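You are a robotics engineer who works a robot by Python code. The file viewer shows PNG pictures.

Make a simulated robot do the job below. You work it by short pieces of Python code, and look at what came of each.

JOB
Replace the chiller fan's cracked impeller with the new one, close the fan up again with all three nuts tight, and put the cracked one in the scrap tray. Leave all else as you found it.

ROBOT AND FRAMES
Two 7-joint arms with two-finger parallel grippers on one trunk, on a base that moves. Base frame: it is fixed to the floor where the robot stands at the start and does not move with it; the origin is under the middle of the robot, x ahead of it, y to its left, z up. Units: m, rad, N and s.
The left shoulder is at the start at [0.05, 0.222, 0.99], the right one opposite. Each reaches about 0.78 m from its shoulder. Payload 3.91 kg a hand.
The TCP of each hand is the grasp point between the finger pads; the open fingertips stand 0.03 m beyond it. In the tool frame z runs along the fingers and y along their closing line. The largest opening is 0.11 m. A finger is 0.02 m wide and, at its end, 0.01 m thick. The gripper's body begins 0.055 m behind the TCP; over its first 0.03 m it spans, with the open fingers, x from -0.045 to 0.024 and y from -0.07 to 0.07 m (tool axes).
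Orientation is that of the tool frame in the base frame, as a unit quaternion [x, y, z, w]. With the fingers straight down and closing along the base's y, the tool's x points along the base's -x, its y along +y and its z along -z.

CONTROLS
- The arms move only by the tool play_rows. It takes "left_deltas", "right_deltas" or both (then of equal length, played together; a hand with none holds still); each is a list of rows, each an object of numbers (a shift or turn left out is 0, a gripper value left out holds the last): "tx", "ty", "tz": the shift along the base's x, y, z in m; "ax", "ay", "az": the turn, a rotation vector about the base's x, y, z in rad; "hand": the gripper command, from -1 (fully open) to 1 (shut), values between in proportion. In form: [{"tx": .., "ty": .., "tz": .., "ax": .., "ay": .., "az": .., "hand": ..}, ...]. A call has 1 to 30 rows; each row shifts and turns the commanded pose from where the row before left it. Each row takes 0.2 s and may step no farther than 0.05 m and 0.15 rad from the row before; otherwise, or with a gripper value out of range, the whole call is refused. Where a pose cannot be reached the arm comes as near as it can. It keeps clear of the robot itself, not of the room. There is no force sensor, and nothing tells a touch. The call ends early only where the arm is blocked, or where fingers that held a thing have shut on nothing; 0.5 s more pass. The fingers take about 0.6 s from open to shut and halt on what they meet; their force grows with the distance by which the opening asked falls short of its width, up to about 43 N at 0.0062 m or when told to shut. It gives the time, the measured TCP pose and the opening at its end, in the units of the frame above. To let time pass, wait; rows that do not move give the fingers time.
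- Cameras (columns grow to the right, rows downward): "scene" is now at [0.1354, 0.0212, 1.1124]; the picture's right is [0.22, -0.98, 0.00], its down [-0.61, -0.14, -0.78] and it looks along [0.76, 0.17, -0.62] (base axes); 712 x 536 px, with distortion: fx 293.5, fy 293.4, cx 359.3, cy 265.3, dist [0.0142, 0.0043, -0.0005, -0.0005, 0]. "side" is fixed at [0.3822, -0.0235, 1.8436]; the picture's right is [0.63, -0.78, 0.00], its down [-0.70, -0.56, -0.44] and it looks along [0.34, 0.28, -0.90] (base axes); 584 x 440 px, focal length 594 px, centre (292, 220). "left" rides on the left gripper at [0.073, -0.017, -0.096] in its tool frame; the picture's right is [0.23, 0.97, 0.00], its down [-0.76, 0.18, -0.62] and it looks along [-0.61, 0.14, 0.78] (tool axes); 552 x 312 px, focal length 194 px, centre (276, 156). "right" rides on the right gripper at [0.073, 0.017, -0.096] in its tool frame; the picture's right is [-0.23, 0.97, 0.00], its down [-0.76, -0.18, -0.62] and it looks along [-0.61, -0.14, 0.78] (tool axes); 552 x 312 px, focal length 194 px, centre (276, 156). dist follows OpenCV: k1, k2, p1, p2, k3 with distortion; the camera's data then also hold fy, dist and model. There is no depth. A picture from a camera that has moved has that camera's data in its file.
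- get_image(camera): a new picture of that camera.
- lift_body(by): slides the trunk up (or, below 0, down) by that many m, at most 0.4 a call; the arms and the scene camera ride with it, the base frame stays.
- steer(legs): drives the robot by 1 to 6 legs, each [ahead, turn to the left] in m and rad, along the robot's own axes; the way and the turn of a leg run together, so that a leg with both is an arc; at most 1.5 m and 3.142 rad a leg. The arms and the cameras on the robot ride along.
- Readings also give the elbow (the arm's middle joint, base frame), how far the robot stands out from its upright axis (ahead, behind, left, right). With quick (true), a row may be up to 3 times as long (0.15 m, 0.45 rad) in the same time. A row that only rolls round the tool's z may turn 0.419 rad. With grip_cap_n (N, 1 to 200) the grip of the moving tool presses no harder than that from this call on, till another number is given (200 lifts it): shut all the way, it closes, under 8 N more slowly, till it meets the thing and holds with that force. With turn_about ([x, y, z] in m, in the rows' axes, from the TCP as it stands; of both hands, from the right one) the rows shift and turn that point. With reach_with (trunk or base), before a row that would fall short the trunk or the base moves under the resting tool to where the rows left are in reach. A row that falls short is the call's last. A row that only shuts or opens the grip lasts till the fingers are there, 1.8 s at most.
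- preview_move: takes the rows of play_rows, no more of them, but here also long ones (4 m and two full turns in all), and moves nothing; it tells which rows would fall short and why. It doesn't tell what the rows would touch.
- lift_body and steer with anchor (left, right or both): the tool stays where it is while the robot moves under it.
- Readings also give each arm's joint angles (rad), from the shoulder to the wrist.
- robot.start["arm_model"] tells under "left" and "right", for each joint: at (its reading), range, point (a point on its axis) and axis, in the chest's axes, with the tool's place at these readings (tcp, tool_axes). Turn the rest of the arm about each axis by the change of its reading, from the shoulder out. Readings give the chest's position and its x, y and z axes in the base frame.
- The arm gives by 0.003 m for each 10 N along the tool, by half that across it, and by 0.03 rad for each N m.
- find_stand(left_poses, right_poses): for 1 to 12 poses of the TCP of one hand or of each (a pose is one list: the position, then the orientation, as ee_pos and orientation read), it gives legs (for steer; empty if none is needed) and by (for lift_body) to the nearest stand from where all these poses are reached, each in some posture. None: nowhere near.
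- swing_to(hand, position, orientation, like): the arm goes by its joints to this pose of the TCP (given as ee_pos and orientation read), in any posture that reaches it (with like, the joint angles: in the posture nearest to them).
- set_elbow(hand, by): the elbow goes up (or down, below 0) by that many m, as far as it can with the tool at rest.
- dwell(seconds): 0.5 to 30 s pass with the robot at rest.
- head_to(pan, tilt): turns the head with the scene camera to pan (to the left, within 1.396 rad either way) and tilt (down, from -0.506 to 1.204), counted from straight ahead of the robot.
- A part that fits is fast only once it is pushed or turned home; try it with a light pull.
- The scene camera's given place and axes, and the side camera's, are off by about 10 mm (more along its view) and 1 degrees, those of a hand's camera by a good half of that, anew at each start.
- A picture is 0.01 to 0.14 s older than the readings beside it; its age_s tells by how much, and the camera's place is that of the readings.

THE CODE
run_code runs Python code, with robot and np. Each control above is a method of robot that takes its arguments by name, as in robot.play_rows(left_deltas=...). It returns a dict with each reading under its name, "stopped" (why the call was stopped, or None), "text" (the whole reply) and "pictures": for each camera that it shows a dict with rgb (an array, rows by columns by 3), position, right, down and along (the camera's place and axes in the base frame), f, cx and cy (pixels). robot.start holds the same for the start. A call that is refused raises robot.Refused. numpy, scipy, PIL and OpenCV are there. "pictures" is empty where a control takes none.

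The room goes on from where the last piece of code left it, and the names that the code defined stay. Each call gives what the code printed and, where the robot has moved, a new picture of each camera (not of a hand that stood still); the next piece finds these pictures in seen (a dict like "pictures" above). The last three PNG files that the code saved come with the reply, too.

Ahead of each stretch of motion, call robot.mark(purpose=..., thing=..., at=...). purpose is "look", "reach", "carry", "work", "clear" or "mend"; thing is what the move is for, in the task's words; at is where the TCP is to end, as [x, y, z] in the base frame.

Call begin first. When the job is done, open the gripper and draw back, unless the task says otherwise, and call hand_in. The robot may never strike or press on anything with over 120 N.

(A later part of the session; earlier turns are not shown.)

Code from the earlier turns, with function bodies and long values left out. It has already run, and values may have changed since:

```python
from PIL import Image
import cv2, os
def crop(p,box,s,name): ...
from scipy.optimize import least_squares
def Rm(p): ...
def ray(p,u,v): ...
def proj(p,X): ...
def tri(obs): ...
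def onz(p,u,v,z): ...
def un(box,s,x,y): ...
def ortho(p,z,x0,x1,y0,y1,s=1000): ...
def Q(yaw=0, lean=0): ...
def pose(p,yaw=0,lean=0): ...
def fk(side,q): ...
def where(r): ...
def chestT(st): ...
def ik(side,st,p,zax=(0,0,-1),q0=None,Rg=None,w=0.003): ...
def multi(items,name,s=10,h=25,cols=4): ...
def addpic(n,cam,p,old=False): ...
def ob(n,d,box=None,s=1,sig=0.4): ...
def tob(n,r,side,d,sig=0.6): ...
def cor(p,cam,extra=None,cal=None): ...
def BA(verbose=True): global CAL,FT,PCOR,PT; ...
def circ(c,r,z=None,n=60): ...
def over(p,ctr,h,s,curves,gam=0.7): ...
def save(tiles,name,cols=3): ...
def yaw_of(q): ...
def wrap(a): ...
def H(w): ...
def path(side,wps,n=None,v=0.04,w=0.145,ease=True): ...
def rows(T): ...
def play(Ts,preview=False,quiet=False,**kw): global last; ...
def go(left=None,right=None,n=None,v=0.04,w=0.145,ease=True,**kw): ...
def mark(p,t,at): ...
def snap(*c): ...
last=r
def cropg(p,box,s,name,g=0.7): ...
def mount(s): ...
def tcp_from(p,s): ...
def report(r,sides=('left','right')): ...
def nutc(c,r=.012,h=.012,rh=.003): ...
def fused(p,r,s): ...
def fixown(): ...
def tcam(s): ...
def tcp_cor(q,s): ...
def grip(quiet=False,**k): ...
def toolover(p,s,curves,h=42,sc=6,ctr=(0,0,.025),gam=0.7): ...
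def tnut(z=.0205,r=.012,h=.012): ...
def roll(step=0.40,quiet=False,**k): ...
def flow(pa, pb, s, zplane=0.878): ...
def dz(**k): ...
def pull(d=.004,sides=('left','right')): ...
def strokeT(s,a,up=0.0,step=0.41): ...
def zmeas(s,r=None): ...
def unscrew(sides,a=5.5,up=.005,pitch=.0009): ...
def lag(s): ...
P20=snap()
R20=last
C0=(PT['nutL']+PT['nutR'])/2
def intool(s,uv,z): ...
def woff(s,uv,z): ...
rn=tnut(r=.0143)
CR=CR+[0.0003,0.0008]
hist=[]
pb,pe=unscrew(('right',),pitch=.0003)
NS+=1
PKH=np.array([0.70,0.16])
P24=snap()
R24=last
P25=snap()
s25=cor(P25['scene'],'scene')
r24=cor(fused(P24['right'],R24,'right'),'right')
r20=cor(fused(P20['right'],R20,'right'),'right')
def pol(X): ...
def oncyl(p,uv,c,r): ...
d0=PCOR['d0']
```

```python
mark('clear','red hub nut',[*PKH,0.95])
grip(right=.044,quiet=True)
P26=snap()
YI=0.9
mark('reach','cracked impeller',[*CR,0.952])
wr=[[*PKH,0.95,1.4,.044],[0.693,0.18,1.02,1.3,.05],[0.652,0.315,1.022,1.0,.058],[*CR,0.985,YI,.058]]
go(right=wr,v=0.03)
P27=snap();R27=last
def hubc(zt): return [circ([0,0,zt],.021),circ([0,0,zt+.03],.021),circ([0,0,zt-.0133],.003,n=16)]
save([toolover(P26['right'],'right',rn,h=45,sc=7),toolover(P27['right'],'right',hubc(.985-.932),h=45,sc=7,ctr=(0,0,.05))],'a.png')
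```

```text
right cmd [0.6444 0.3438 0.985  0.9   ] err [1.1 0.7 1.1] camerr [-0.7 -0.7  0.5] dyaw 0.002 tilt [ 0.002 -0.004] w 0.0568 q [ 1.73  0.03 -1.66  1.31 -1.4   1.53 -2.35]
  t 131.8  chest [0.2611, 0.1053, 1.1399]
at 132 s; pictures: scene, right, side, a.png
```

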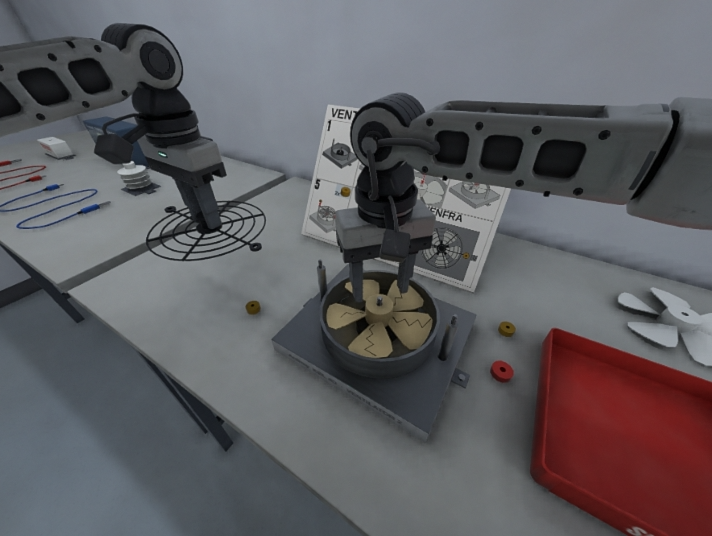

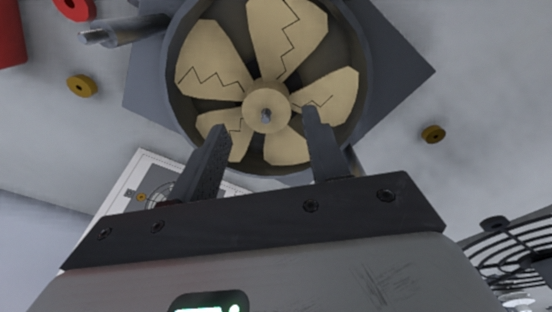

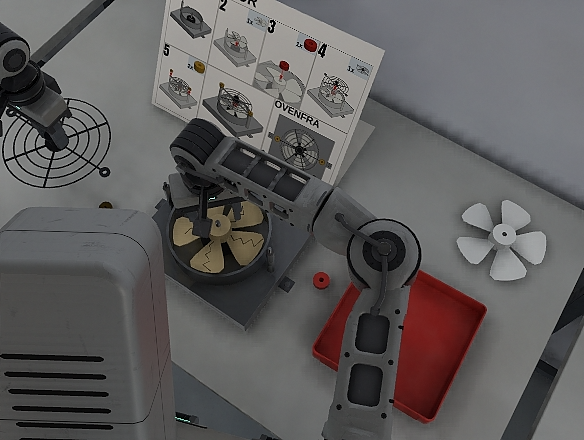

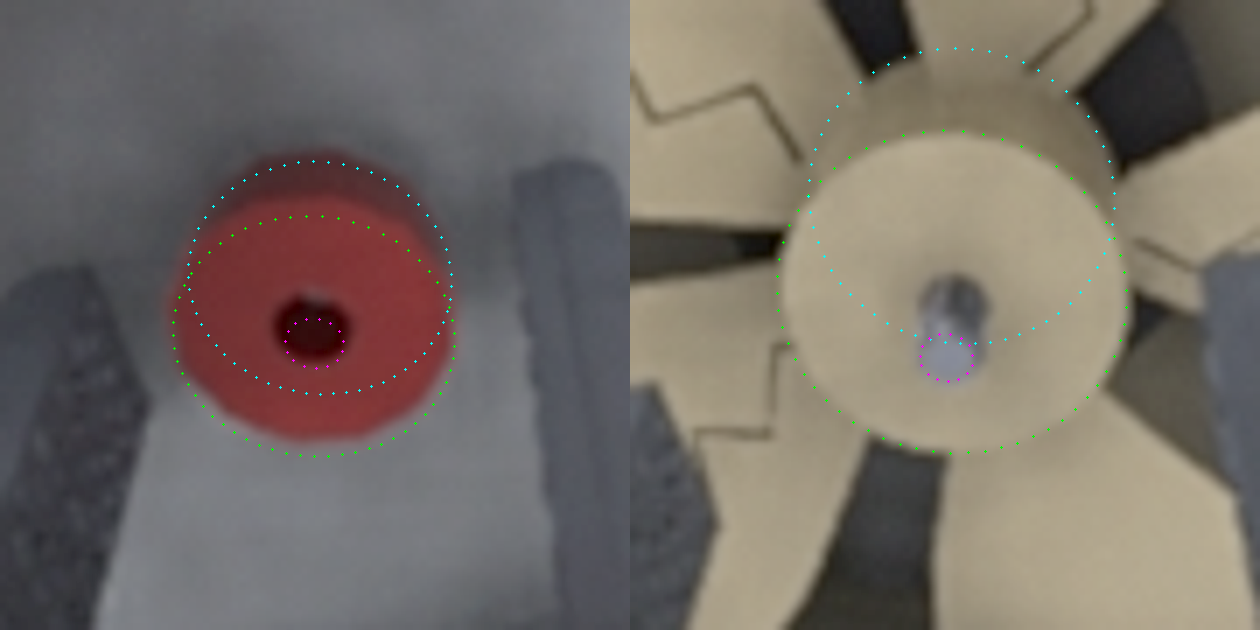

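```python
go(right=[[*CR,0.9522,YI,.058]],v=0.013,quiet=True)
P28=snap()
grip(right=0)
P29=snap();R29=last
mark('work','cracked impeller',[*CR,0.992])
go(right=[[*CR,0.962,YI,0]],v=0.004)
P30=snap();R30=last
if lag('right')>-0.003:
    go(right=[[*CR,0.992,YI,0]],v=0.01)
P31=snap();R31=last
save([toolover(h['right'],'right',hubc(.02),h=45,sc=6) for h in(P28,P29,P30,P31)],'a.png',2)
```

```text
right cmd [0.6444 0.3438 0.9522 0.9   ] err [1.3 1.  1.1] camerr [-0.7  0.2  0.9] dyaw 0.002 tilt [ 0.005 -0.006] w 0.0409 q [ 1.69  0.02 -1.72  1.31 -1.42  1.46 -2.34]
  t 134.0  chest [0.2604, 0.1044, 1.1393]
right cmd [0.6444 0.3438 0.962  0.9   ] err [ 0.6  1.  -0.1] camerr [-1.5 -0.2 -0.4] dyaw 0.003 tilt [ 0.001 -0.002] w 0.0409 q [ 1.71  0.03 -1.71  1.32 -1.4   1.48 -2.35]
  t 135.2  chest [0.2603, 0.1047, 1.1393]
right cmd [0.6444 0.3438 0.992  0.9   ] err [2.  1.1 0.5] camerr [-0.1  1.6  1.9] dyaw 0.003 tilt [ 0.001 -0.003] w 0.0409 q [ 1.75  0.03 -1.67  1.3  -1.37  1.53 -2.35]
  t 136.2  chest [0.2603, 0.1047, 1.1393]
at 136 s; pictures: scene, right, side, a.png
```

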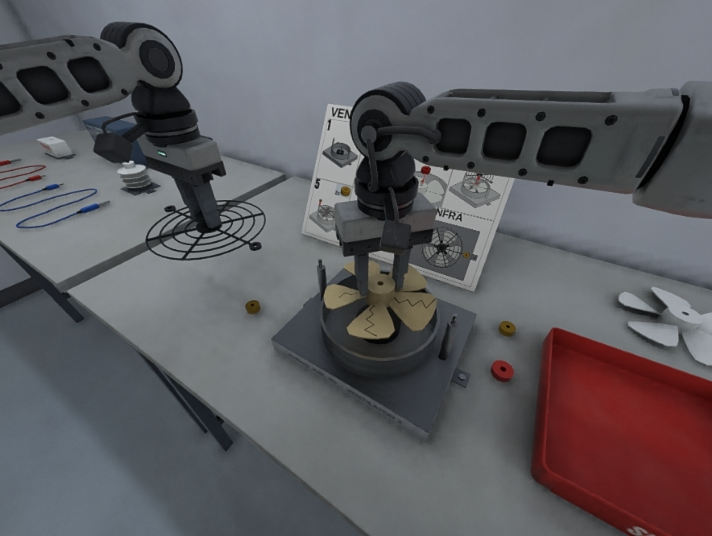

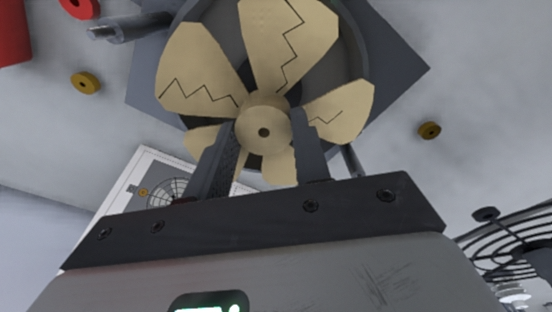

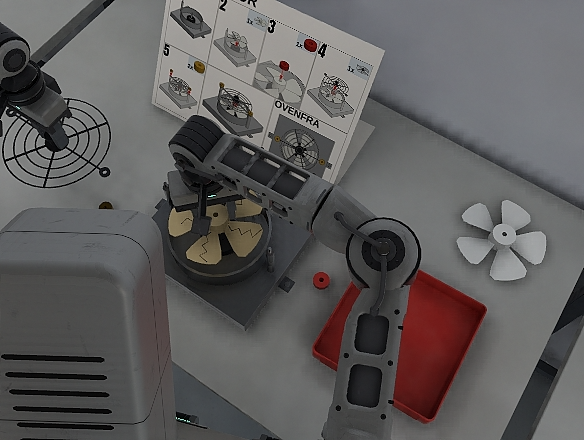

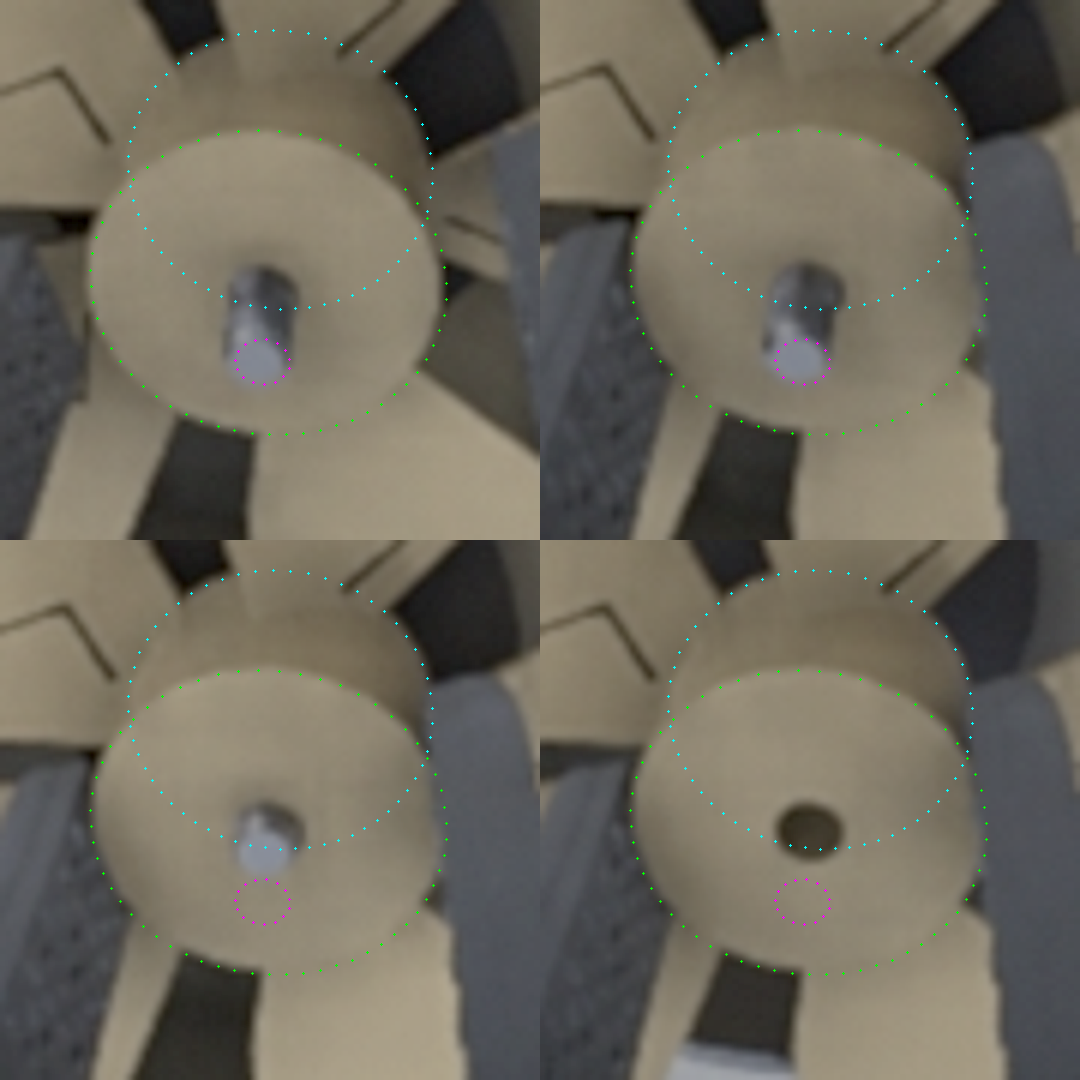

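```python
TR=np.array([0.7065,-0.002])
mark('carry','cracked impeller',[*TR,0.904])
wr=[[*CR,1.03,YI,0],[0.65,0.31,1.055,0.85,0],[0.68,0.15,1.05,0.6,0],[0.704,0.012,1.0,0.35,0],[*TR,0.95,0.3,0],[*TR,0.9045,0.3,0]]
go(right=wr,preview=True)
go(right=wr,v=0.028)
P32=snap();R32=last
save([toolover(h['right'],'right',hubc(.02),h=45,sc=6) for h in(P31,P32)],'a.png',2)
cropg(P32['scene'],(300,245,470,385),8,'b.png')
```

```text
16 rows: every row is in reach
right cmd [ 0.7065 -0.002   0.9045  0.3   ] err [ 0.1  2.1 -1.4] camerr [-0.7  1.2  0.4] dyaw 0.007 tilt [0.    0.001] w 0.0409 q [ 1.64  1.21 -1.82  2.12 -1.65  1.4  -2.11]
  t 141.1  chest [0.2595, 0.1053, 1.1415]
at 141 s; pictures: scene, right, side, a.png, b.png
```

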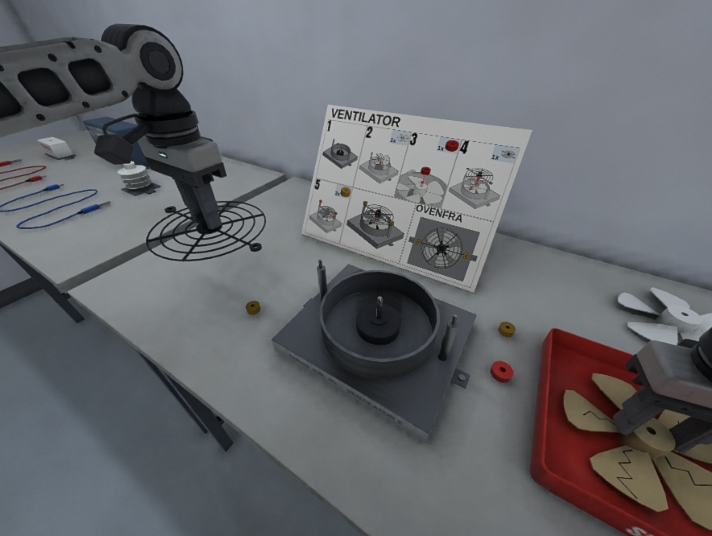

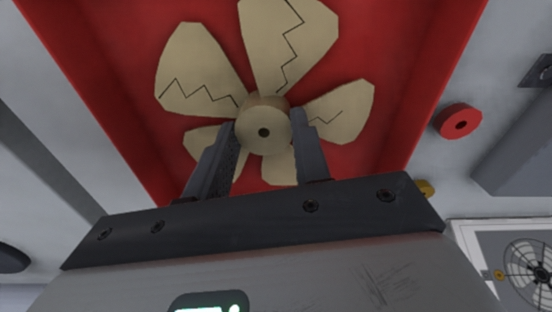

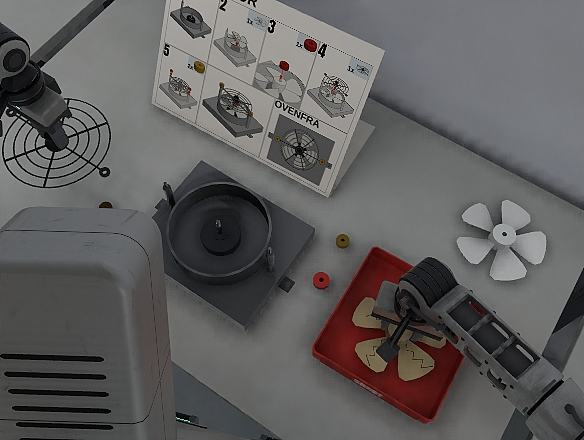

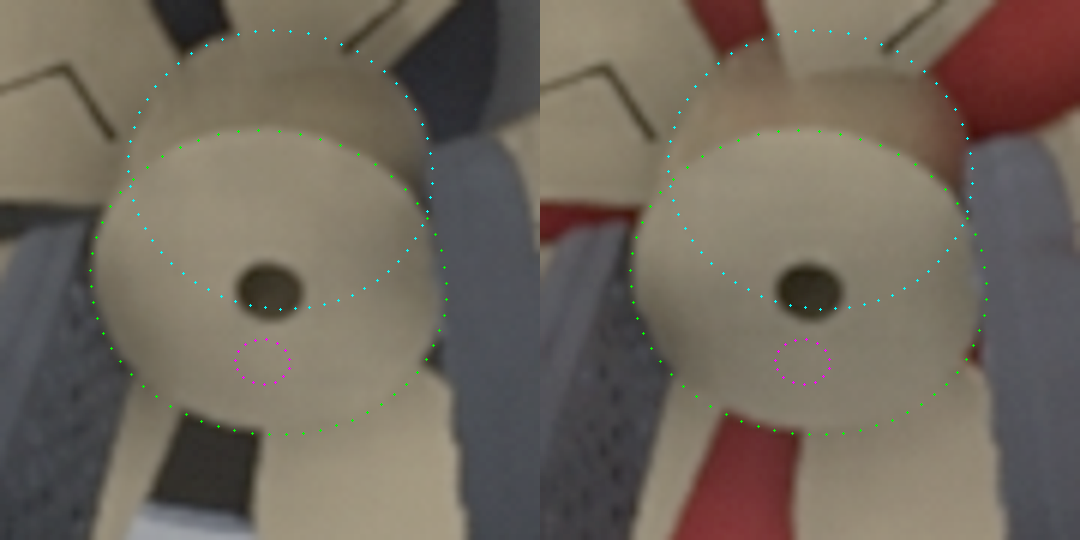

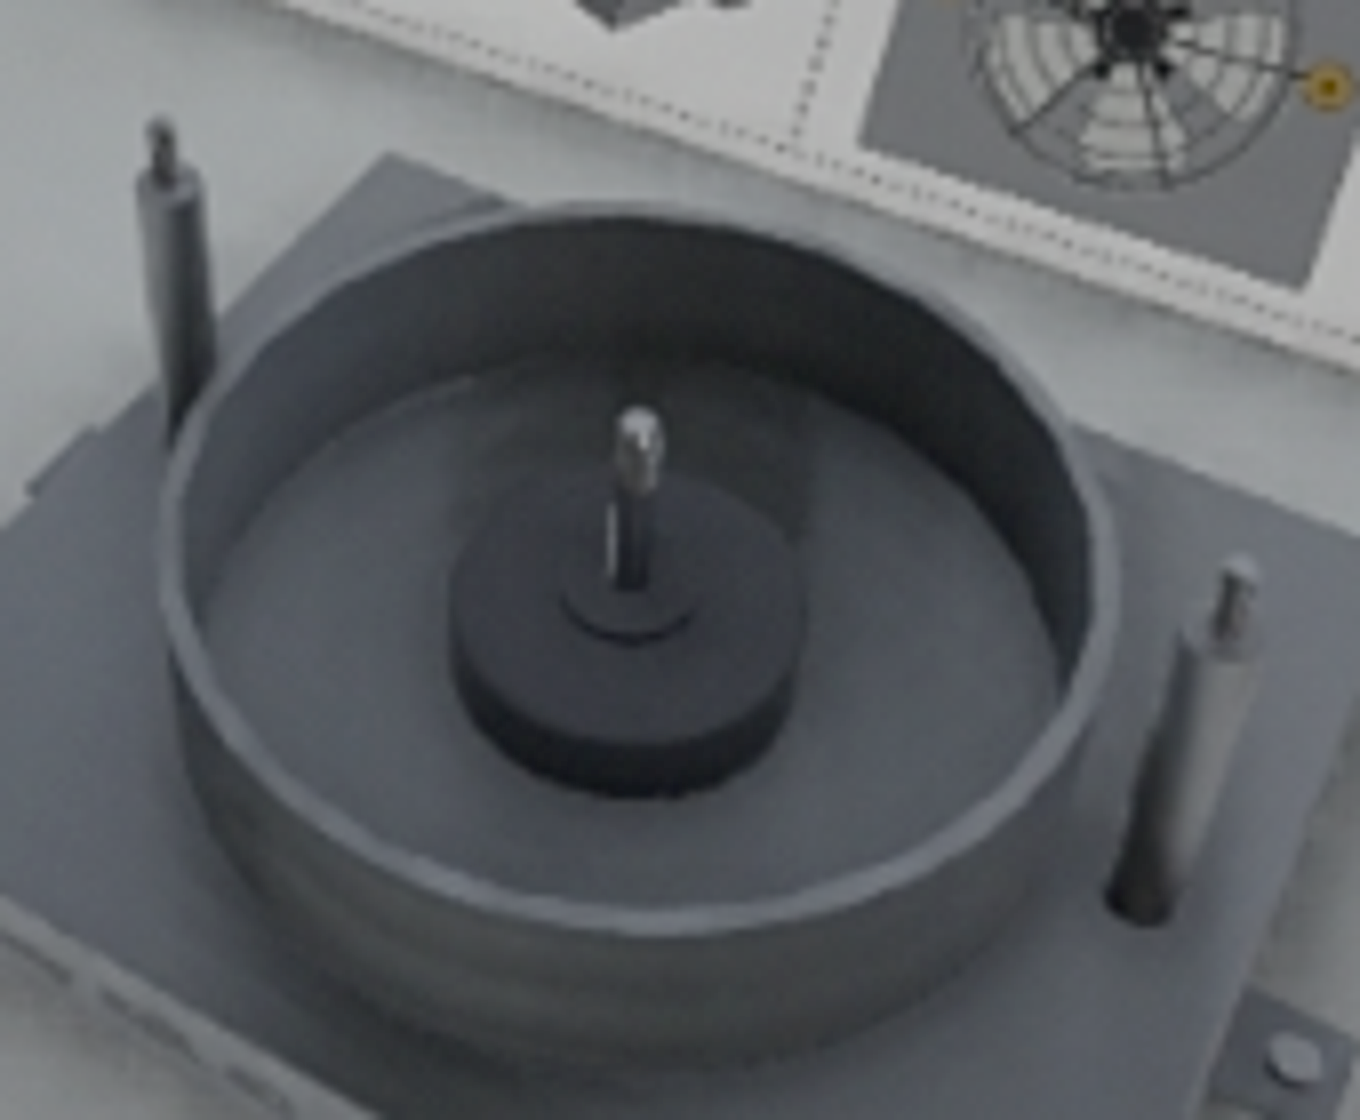

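```python
def phase(p,c,z,fn):
    a=np.linspace(0,2*np.pi,360,endpoint=False);tot=0
    for r_ in(.05,.055,.06,.065):
        uv=proj(p,np.c_[c[0]+r_*np.cos(a),c[1]+r_*np.sin(a),np.full(360,z)]).astype(np.float32)
        v=fn(cv2.remap(p['rgb'],uv[None,:,0],uv[None,:,1],cv2.INTER_LINEAR)[0].astype(float));tot+=(v*np.exp(5j*a)).sum()
    return np.angle(tot)/5
IM=np.array([0.9693,-0.0476])
ph_old=phase(cor(P25['side'],'side'),C0,.912,lambda x:x[:,0]>100);ph_new=phase(cor(P32['side'],'side'),IM,.861,lambda x:x[:,2]>135)
print(ph_old,ph_new)
YN=YI-(ph_old-ph_new);YN=(YN-0.2+np.pi/5)%(2*np.pi/5)-np.pi/5+0.2;print('YN',YN)
wr=[[*TR,0.94,0.3,.058],[0.76,-0.011,0.965,0.3+(YN-.3)*.25,.058],[0.93,-0.042,0.96,0.3+(YN-.3)*.9,.058],[*IM,0.93,YN,.058]]
go(right=wr+[[*IM,0.899,YN,.058],[*IM,0.95,YN,.058]],preview=True)
go(right=[[*TR,0.9022,0.3,0]],n=2)
mark('clear','cracked impeller',[*TR,0.94])
grip(right=.058,quiet=True)
P33=snap()
mark('reach','new impeller',[*IM,0.90])
go(right=wr,v=0.03)
P34=snap();R34=last
save([toolover(P33['right'],'right',hubc(.02),h=45,sc=7),toolover(P34['right'],'right',hubc(.93-.880),h=45,sc=7,ctr=(0,0,.05))],'a.png')
```

```text
-0.22631014371213384 0.10199094573791379
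YN -0.028335971985869512
13 rows: every row is in reach
right cmd [ 0.7065 -0.002   0.9022  0.3   ] err [0.4 1.7 0.8] camerr [0.4 0.6 2.1] dyaw 0.004 tilt [-0.002 -0.001] w 0.0409 q [ 1.64  1.21 -1.82  2.12 -1.65  1.4  -2.11]
  t 141.6  chest [0.2592, 0.1053, 1.1416]
right cmd [ 0.9693 -0.0476  0.93   -0.0283] err [-1.1 -0.6 -1. ] camerr [-1.6  0.6 -0.3] dyaw -0.002 tilt [-0.001 -0.002] w 0.0578 q [ 1.58  0.67 -1.72  0.6  -1.45  1.5  -2.76]
  t 145.9  chest [0.2606, 0.1056, 1.1404]
at 146 s; pictures: scene, right, side, a.png
```

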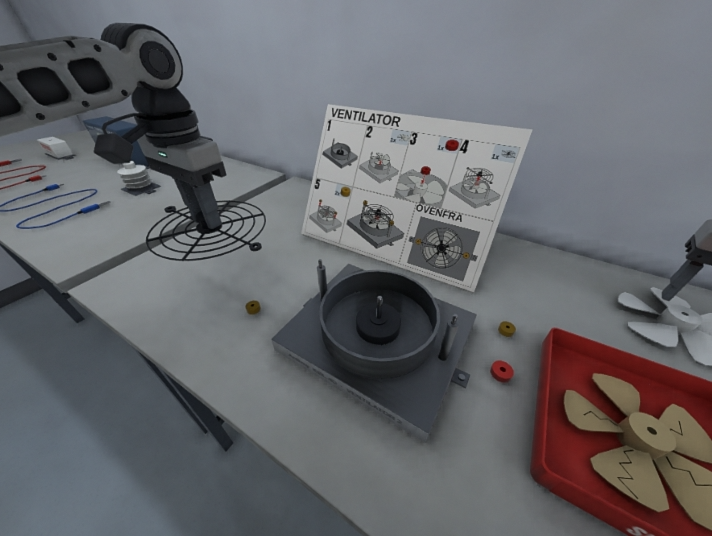

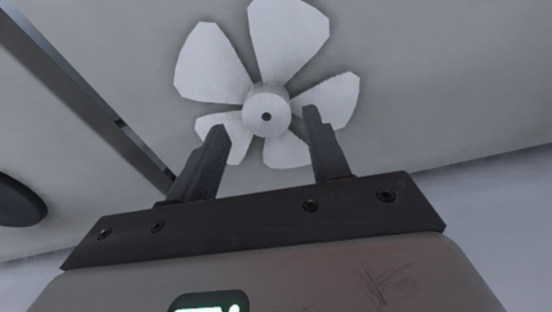

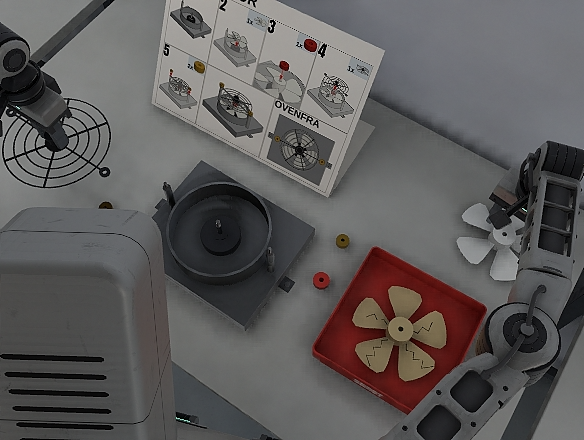

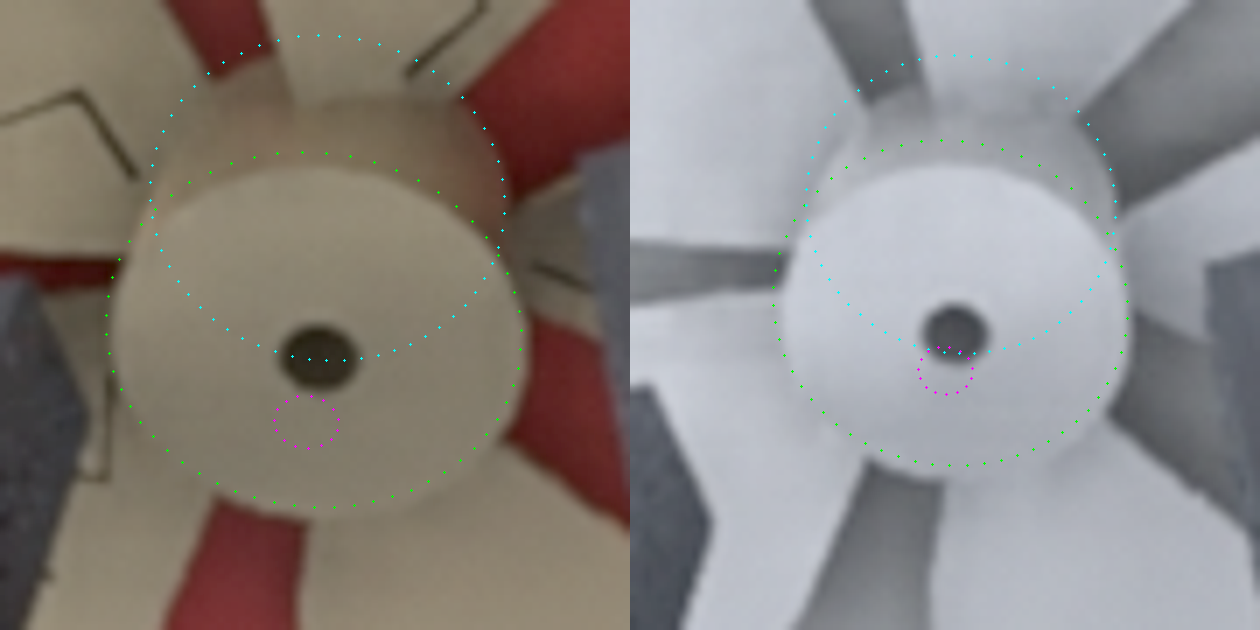

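```python
def hole(p,uv0,R=8,ch=None):
    g=p['rgb'].astype(float);g=g.mean(2) if ch is None else g[...,ch]
    u,v=uv0;yy,xx=np.mgrid[:g.shape[0],:g.shape[1]]
    for _ in range(6):
        d=np.hypot(xx-u,yy-v);m=d<R;bg=np.median(g[(d>=R-1)&(d<R+1.5)]);lo=np.percentile(g[m],12)
        w=np.clip((bg-g)/(bg-lo),0,1);w=np.clip((w-.25)/.4,0,1)*m;u,v=(w*xx).sum()/w.sum(),(w*yy).sum()/w.sum()
    return np.array([u,v])
TC={s:tcam(s) for s in('left','right')}
ref=hole(P31['right'],proj(TC['right'],[0,0,.02]));print('ref',ref,intool('right',ref,.0205))
uv=hole(P34['right'],proj(TC['right'],[0,0,.05]));o=woff('right',uv,.0495);print(uv,o)
IM2=IM+o
go(right=[[*IM2,0.915,YN,.058],[*IM2,0.9005,YN,.058]],v=0.012)
P35=snap()
uv=hole(P35['right'],ref);print(uv,intool('right',uv,.0205),woff('right',uv,.0205))
save([toolover(h['right'],'right',hubc(.02),h=45,sc=7) for h in(P28,P35)],'a.png')
Image.fromarray(flow(P31['right'],P35['right'],0)[:220,120:420]).resize((1200,880),Image.BICUBIC).point(lambda x:255*(x/255)**.8).save('b.png')
```

```text
ref [263.4207 132.1773] [0.0004 0.0001 0.0205]
[266.0635 116.4207] [ 0.0023 -0.    ]
right cmd [ 0.9716 -0.0476  0.9005 -0.0283] err [-0.5  0.2 -0.1] camerr [-2.  -0.5 -0.2] dyaw -0.002 tilt [-0.001 -0.002] w 0.0578 q [ 1.52  0.64 -1.71  0.53 -1.45  1.45 -2.8 ]
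  t 147.0  chest [0.2606, 0.1056, 1.1405]
[263.3825 133.0435] [-0.0003 -0.0001  0.0205] [ 0.0003 -0.0001]
at 147 s; pictures: scene, right, side, a.png, b.png
```

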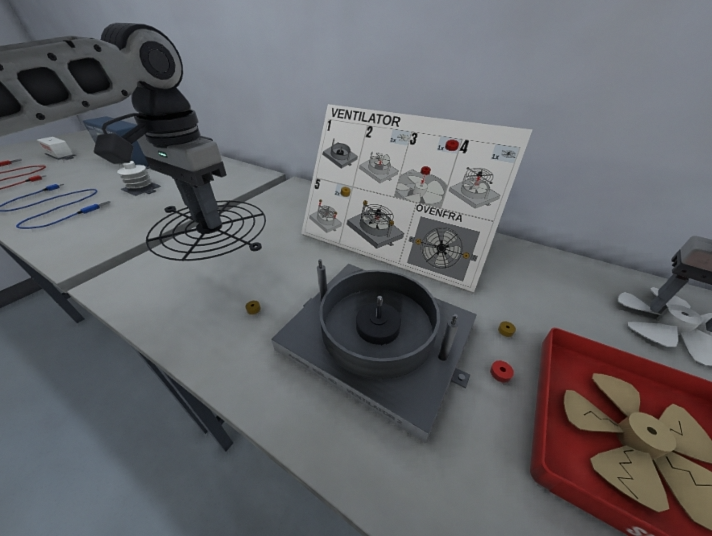

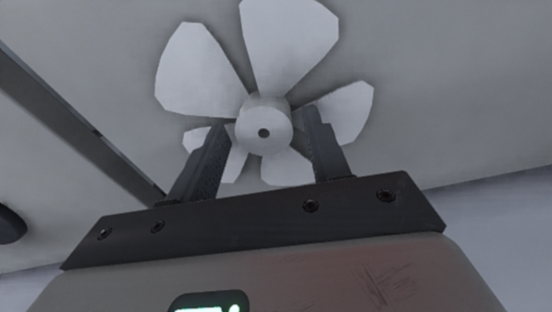

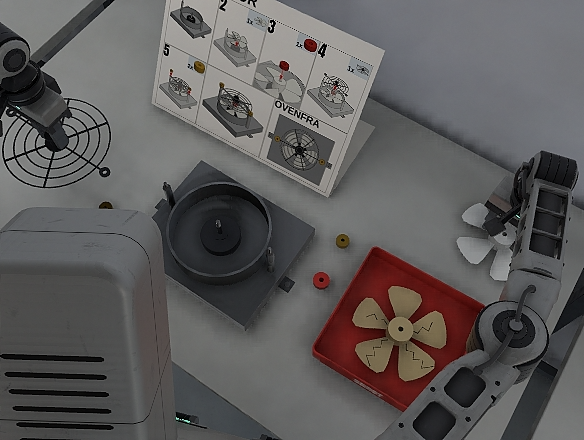

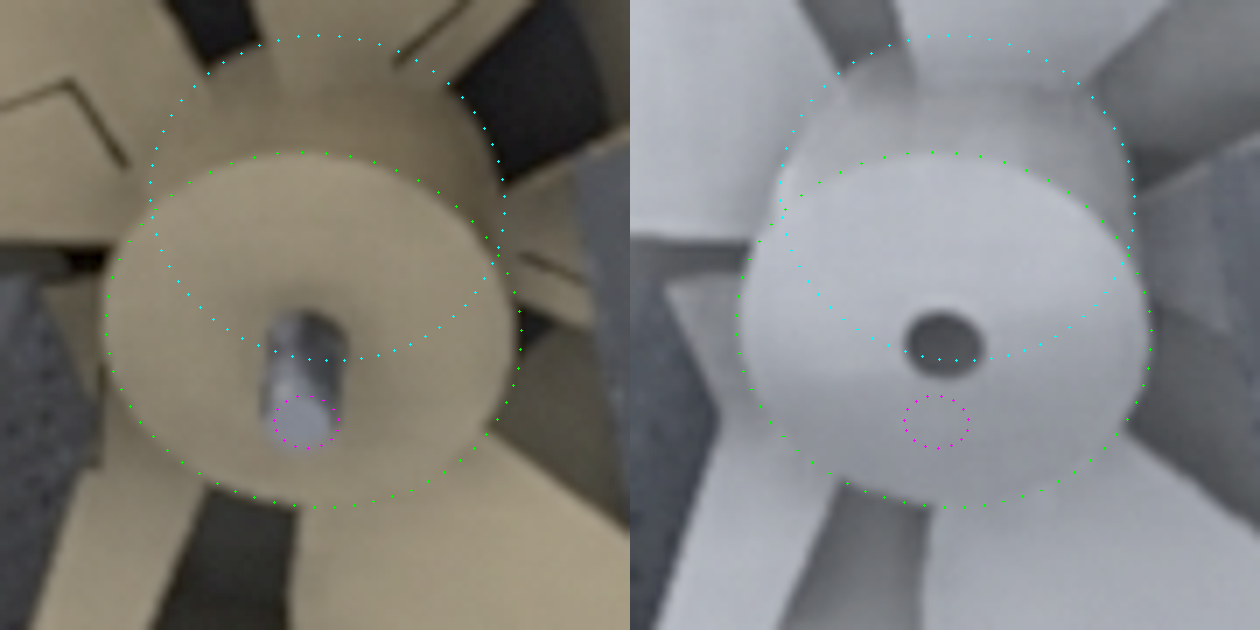

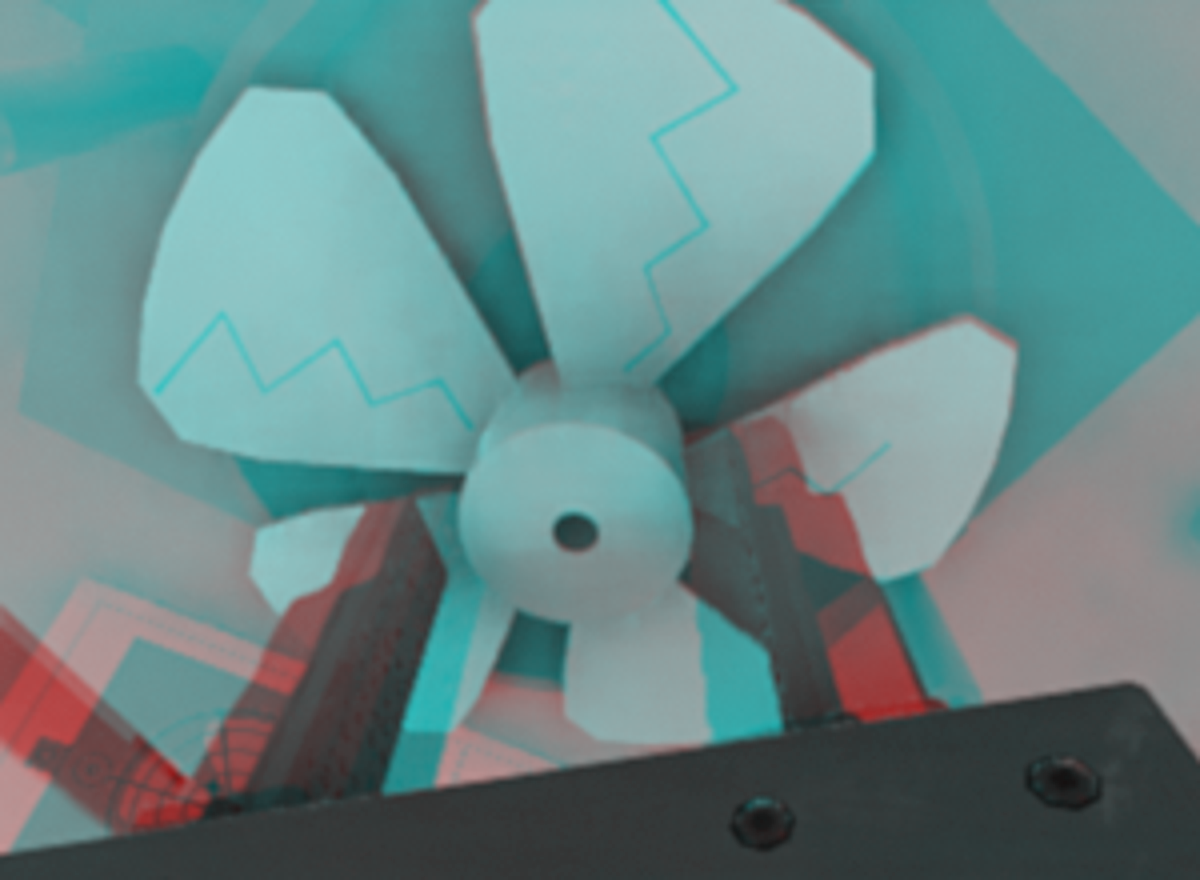

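```python
grip(right=0)
assert 0.036<last['right_width']<0.044
mark('carry','new impeller',[*CR,0.952])
wr=[[IM2[0]-.002,IM2[1],0.93,YN,0],[0.93,-0.03,0.99,0.1,0],[0.78,0.13,1.055,0.5,0],[0.655,0.325,1.055,0.87,0],[*CR,1.028,YI,0],[*CR,1.001,YI,0]]
go(right=wr,preview=True)
go(right=wr,v=0.028)
P36=snap();R36=last
uv=hole(P36['right'],ref);print(uv,ref)
Image.fromarray(flow(P31['right'],P36['right'],0)[:230]).resize((1380,575),Image.BICUBIC).point(lambda x:255*(x/255)**.8).save('a.png')
cropg(P36['scene'],(300,225,470,385),7,'b.png')
```

```text
right cmd [ 0.9716 -0.0476  0.9005 -0.0283] err [-0.5  0.2 -0.2] camerr [-2.  -0.5 -0.3] dyaw -0.002 tilt [-0.001 -0.002] w 0.04 q [ 1.52  0.64 -1.71  0.53 -1.45  1.45 -2.8 ]
  t 148.0  chest [0.2606, 0.1056, 1.1405]
19 rows: every row is in reach
right cmd [0.6444 0.3438 1.001  0.9   ] err [0.7 0.8 0.8] camerr [ 1.5  1.1 -0.9] dyaw -0.002 tilt [ 0.    -0.001] w 0.04 q [ 1.77  0.02 -1.67  1.3  -1.35  1.54 -2.35]
  t 153.6  chest [0.2602, 0.1055, 1.1391]
[263.6003 132.8806] [263.4207 132.1773]
at 154 s; pictures: scene, right, side, a.png, b.png
```

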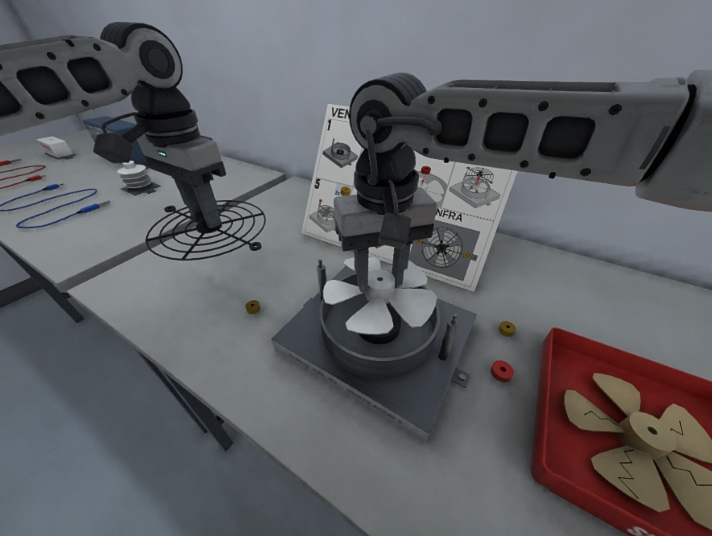

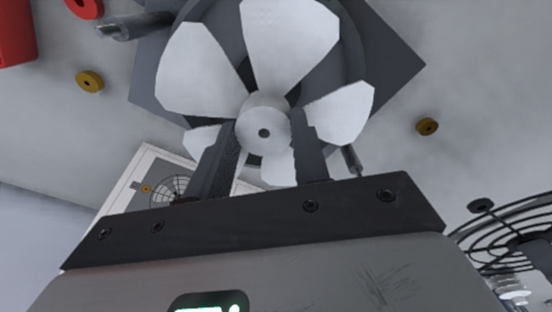

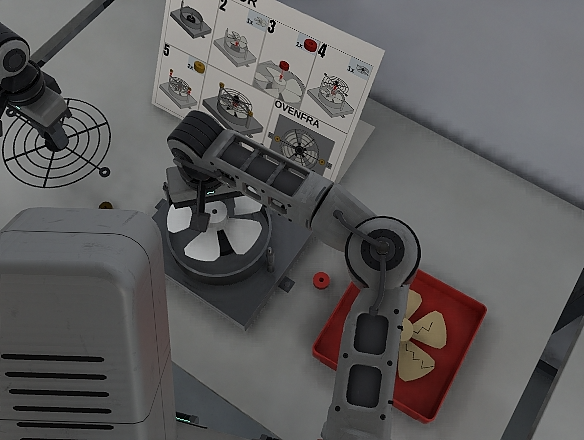

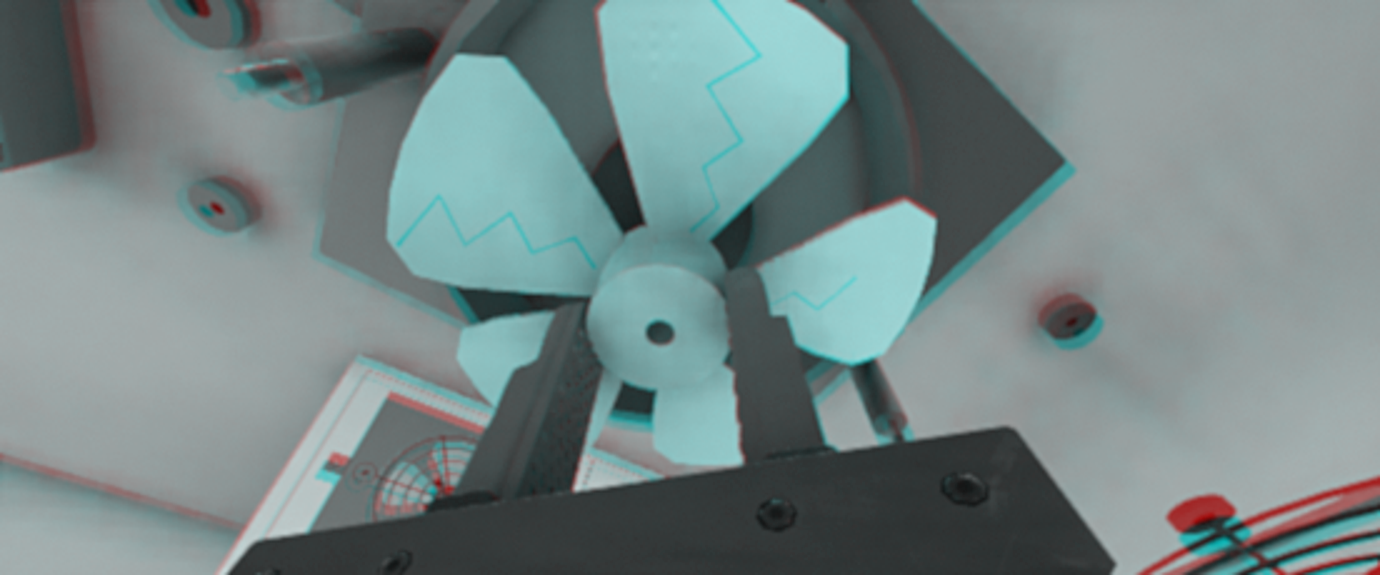

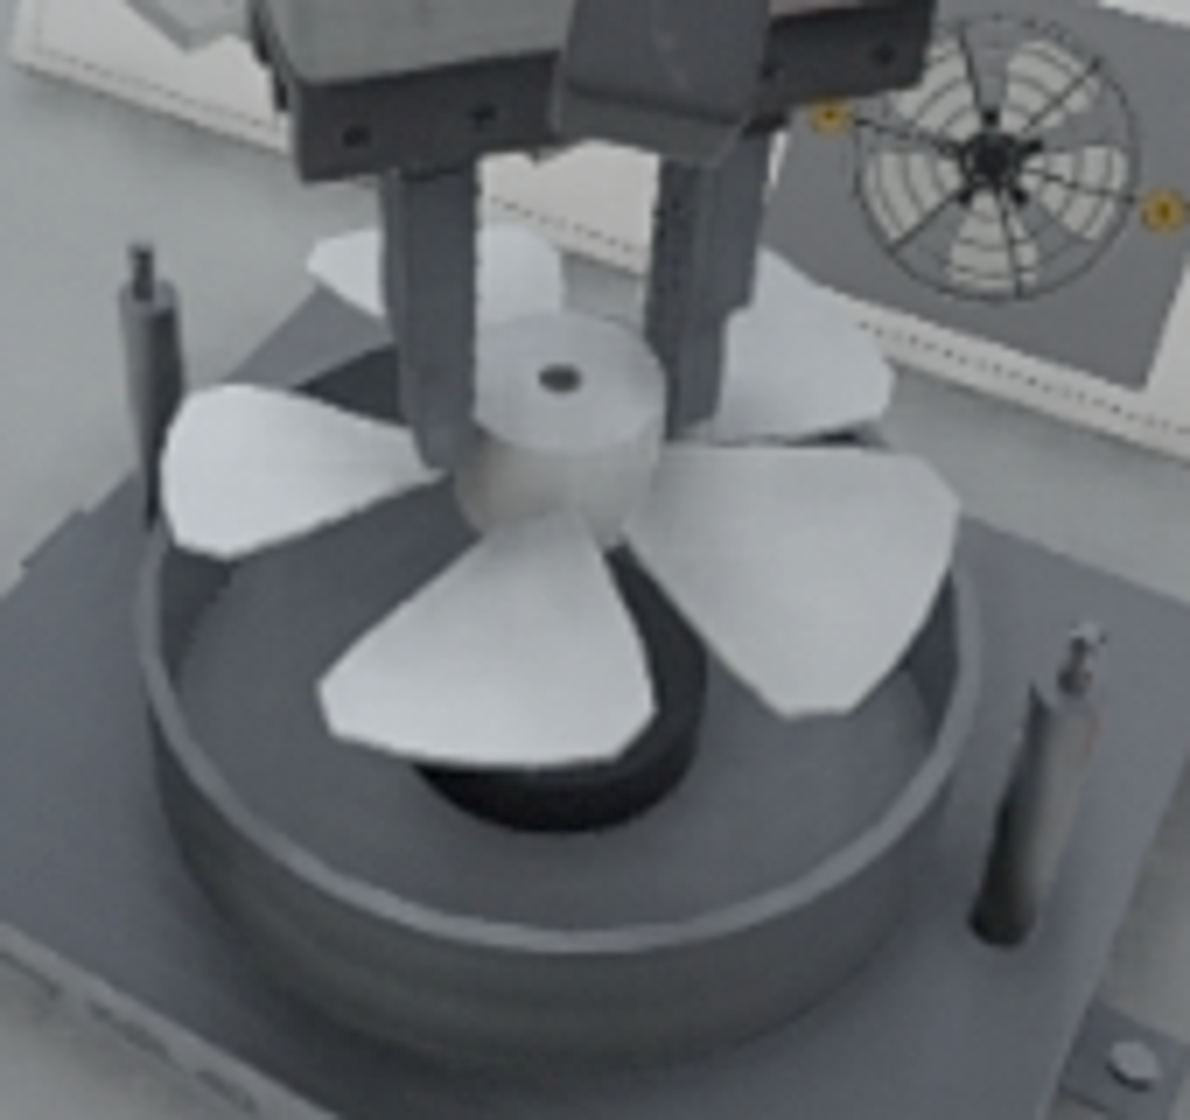

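```python
def track(pa,pb,qa,qb,uv,z,h=9):
    # patch of picture a, on the plane z, is matched in picture b
    yy,xx=np.mgrid[-h:h+1,-h:h+1];U=np.c_[(xx+uv[0]).ravel(),(yy+uv[1]).ravel()]
    X=np.array([onz(qa,u,v,z) for u,v in U]);V=proj(qb,X)
    from scipy.ndimage import map_coordinates,gaussian_filter
    ga=gaussian_filter(pa['rgb'].astype(float).mean(2),.8);gb=gaussian_filter(pb['rgb'].astype(float).mean(2),.8)
    A=map_coordinates(ga,[U[:,1],U[:,0]],order=1,mode='nearest');A=(A-A.mean())/A.std()
    def f(d):
        B=map_coordinates(gb,[V[:,1]+d[1],V[:,0]+d[0]],order=1,mode='nearest');return (B-B.mean())/B.std()-A
    s=least_squares(f,[0.01,0.01],diff_step=None,x_scale=1);k=len(U)//2
    return X[k],V[k]+s.x,np.sqrt(np.mean(s.fun**2))
def relpose(pa,pb,s,feats,pt):
    qa=cor(pa,s);qb=cor(pb,s);M=[track(pa,pb,qa,qb,f[:2],f[2]) for f in feats];print('match',[round(m[2],2) for m in M]);M=[m for m in M if m[2]<.35]
    X=np.array([m[0] for m in M]);V=np.array([m[1] for m in M])
    f=lambda e:np.r_[((proj(cor(pb,s,e),X)-V)/.15).ravel(),e[:3]/.002,e[3:]/.002]
    r=least_squares(f,np.zeros(6),x_scale=.001,loss='soft_l1');print('rms px',np.sqrt(np.mean(r.fun[:-6]**2))*.15)
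    ta,Ra=tcp_cor(qa,s);tb,Rb=tcp_cor(cor(pb,s,r.x),s)
    return tb+Rb.apply(pt)-ta-Ra.apply(pt),(Rb*Ra.inv()).as_rotvec()
F31=[(428,67,.878),(127,100,.878),(85,83,.86),(430,130,.86),(143,149,.856),(108,33,.958),(85,11,.86),(26,57,.86),(143,192,.895)]
d,rv=relpose(P31['right'],P36['right'],'right',F31,[0,0,.05]);print(d,rv)
print('grasp shift',woff('right',uv,.0205)-woff('right',ref,.0205))
for Pp in(P30,P29,P27):
    print(relpose(P31['right'],Pp['right'],'right',F31,[0,0,.03]))
```

```text
match [np.float64(0.05), np.float64(0.1), np.float64(0.09), np.float64(0.06), np.float64(0.15), np.float64(0.19), np.float64(0.07), np.float64(0.08), np.float64(0.12)]
rms px 0.14573277405421395
[0.0003 0.0009 0.007 ] [ 0.001   0.001  -0.0063]
grasp shift [0.0004 0.0004]
match [np.float64(0.04), np.float64(0.07), np.float64(0.13), np.float64(0.17), np.float64(0.17), np.float64(0.26), np.float64(0.29), np.float64(0.26), np.float64(0.99)]
rms px 0.6034517133655514
(array([ 0.0003, -0.0011, -0.0314]), array([0.002 , 0.0011, 0.0023]))
match [np.float64(0.04), np.float64(0.11), np.float64(0.15), np.float64(0.23), np.float64(0.14), np.float64(0.34), np.float64(0.28), np.float64(0.44), np.float64(0.82)]
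rms px 0.35364655332303935
(array([ 0.0005, -0.0012, -0.041 ]), array([ 0.0013, -0.0002,  0.0029]))
match [np.float64(0.04), np.float64(0.09), np.float64(0.07), np.float64(0.1), np.float64(0.15), np.float64(0.2), np.float64(0.06), np.float64(0.06), np.float64(0.11)]
rms px 0.10467488616495697
(array([-0.0001, -0.0012, -0.0078]), array([-0.0023,  0.0004, -0.0002]))
at 154 s; pictures: none, as the robot has not moved
```

```python
CI=CR+[-0.0005,-0.0018]
go(right=[[*CI,0.9975,YI,0]],n=2)
P37=snap()
d,rv=relpose(P31['right'],P37['right'],'right',F31,[0,0,.05]);print(d,rv)
e=d[:2]+[.0004,.0004]-[.0002,-.0007];print('offset',e)
if np.linalg.norm(e)<0.0008:
    go(right=[[*CI,0.988,YI,0]],v=0.003)
    P38=snap();print(relpose(P31['right'],P38['right'],'right',F31,[0,0,.05]),hole(P38['right'],ref))
```

```text
right cmd [0.6439 0.342  0.9975 0.9   ] err [-0.1  1.7 -1.1] camerr [-0.   1.5 -0.9] dyaw -0.004 tilt [ 0.    -0.001] w 0.04 q [ 1.77  0.03 -1.67  1.31 -1.36  1.53 -2.35]
  t 154.3  chest [0.2601, 0.1054, 1.1391]
match [np.float64(0.05), np.float64(0.08), np.float64(0.08), np.float64(0.09), np.float64(0.07), np.float64(0.2), np.float64(0.08), np.float64(0.1), np.float64(0.07)]
rms px 0.09746315489071837
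[-0.0011 -0.0015  0.0043] [-0.0004  0.0005 -0.006 ]
offset [-0.0009 -0.0004]
at 154 s; pictures: scene, side
```

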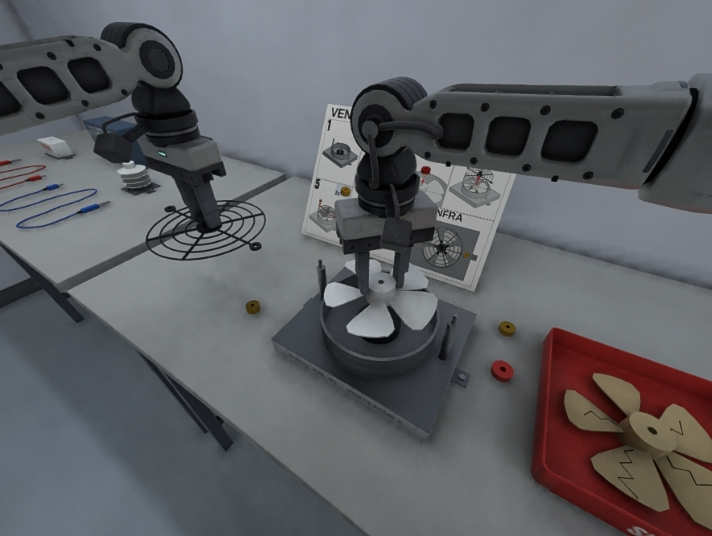

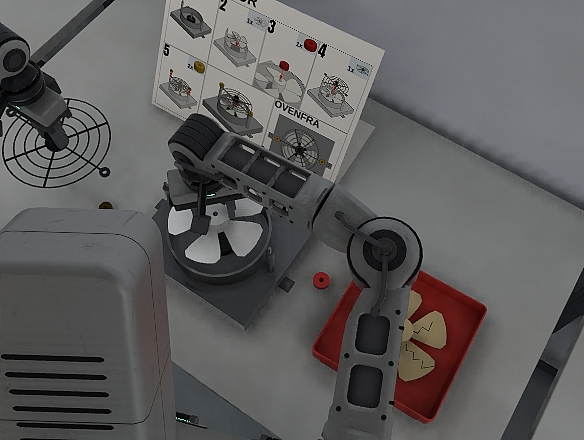

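```python
CI=CI+[0.0006,0.0003]
go(right=[[*CI,0.9962,YI,0],[*CI,0.989,YI,0]],v=0.003)
P38=snap();print(relpose(P31['right'],P38['right'],'right',F31,[0,0,.05]),hole(P38['right'],ref))
```

```text
right cmd [0.6445 0.3423 0.989  0.9   ] err [ 1.  -0.1 -0.6] camerr [0.7 0.3 0.4] dyaw -0.003 tilt [-0.001 -0.001] w 0.04 q [ 1.75  0.04 -1.68  1.32 -1.37  1.52 -2.35]
  t 155.4  chest [0.26, 0.1056, 1.1391]
match [np.float64(0.05), np.float64(0.09), np.float64(0.07), np.float64(0.09), np.float64(0.17), np.float64(0.2), np.float64(0.1), np.float64(0.06), np.float64(0.09)]
rms px 0.09188159000419255
(array([-0.0001, -0.0017, -0.0042]), array([ 0.0018,  0.0025, -0.0052])) [263.6137 132.8835]
at 155 s; pictures: scene, right, side
```

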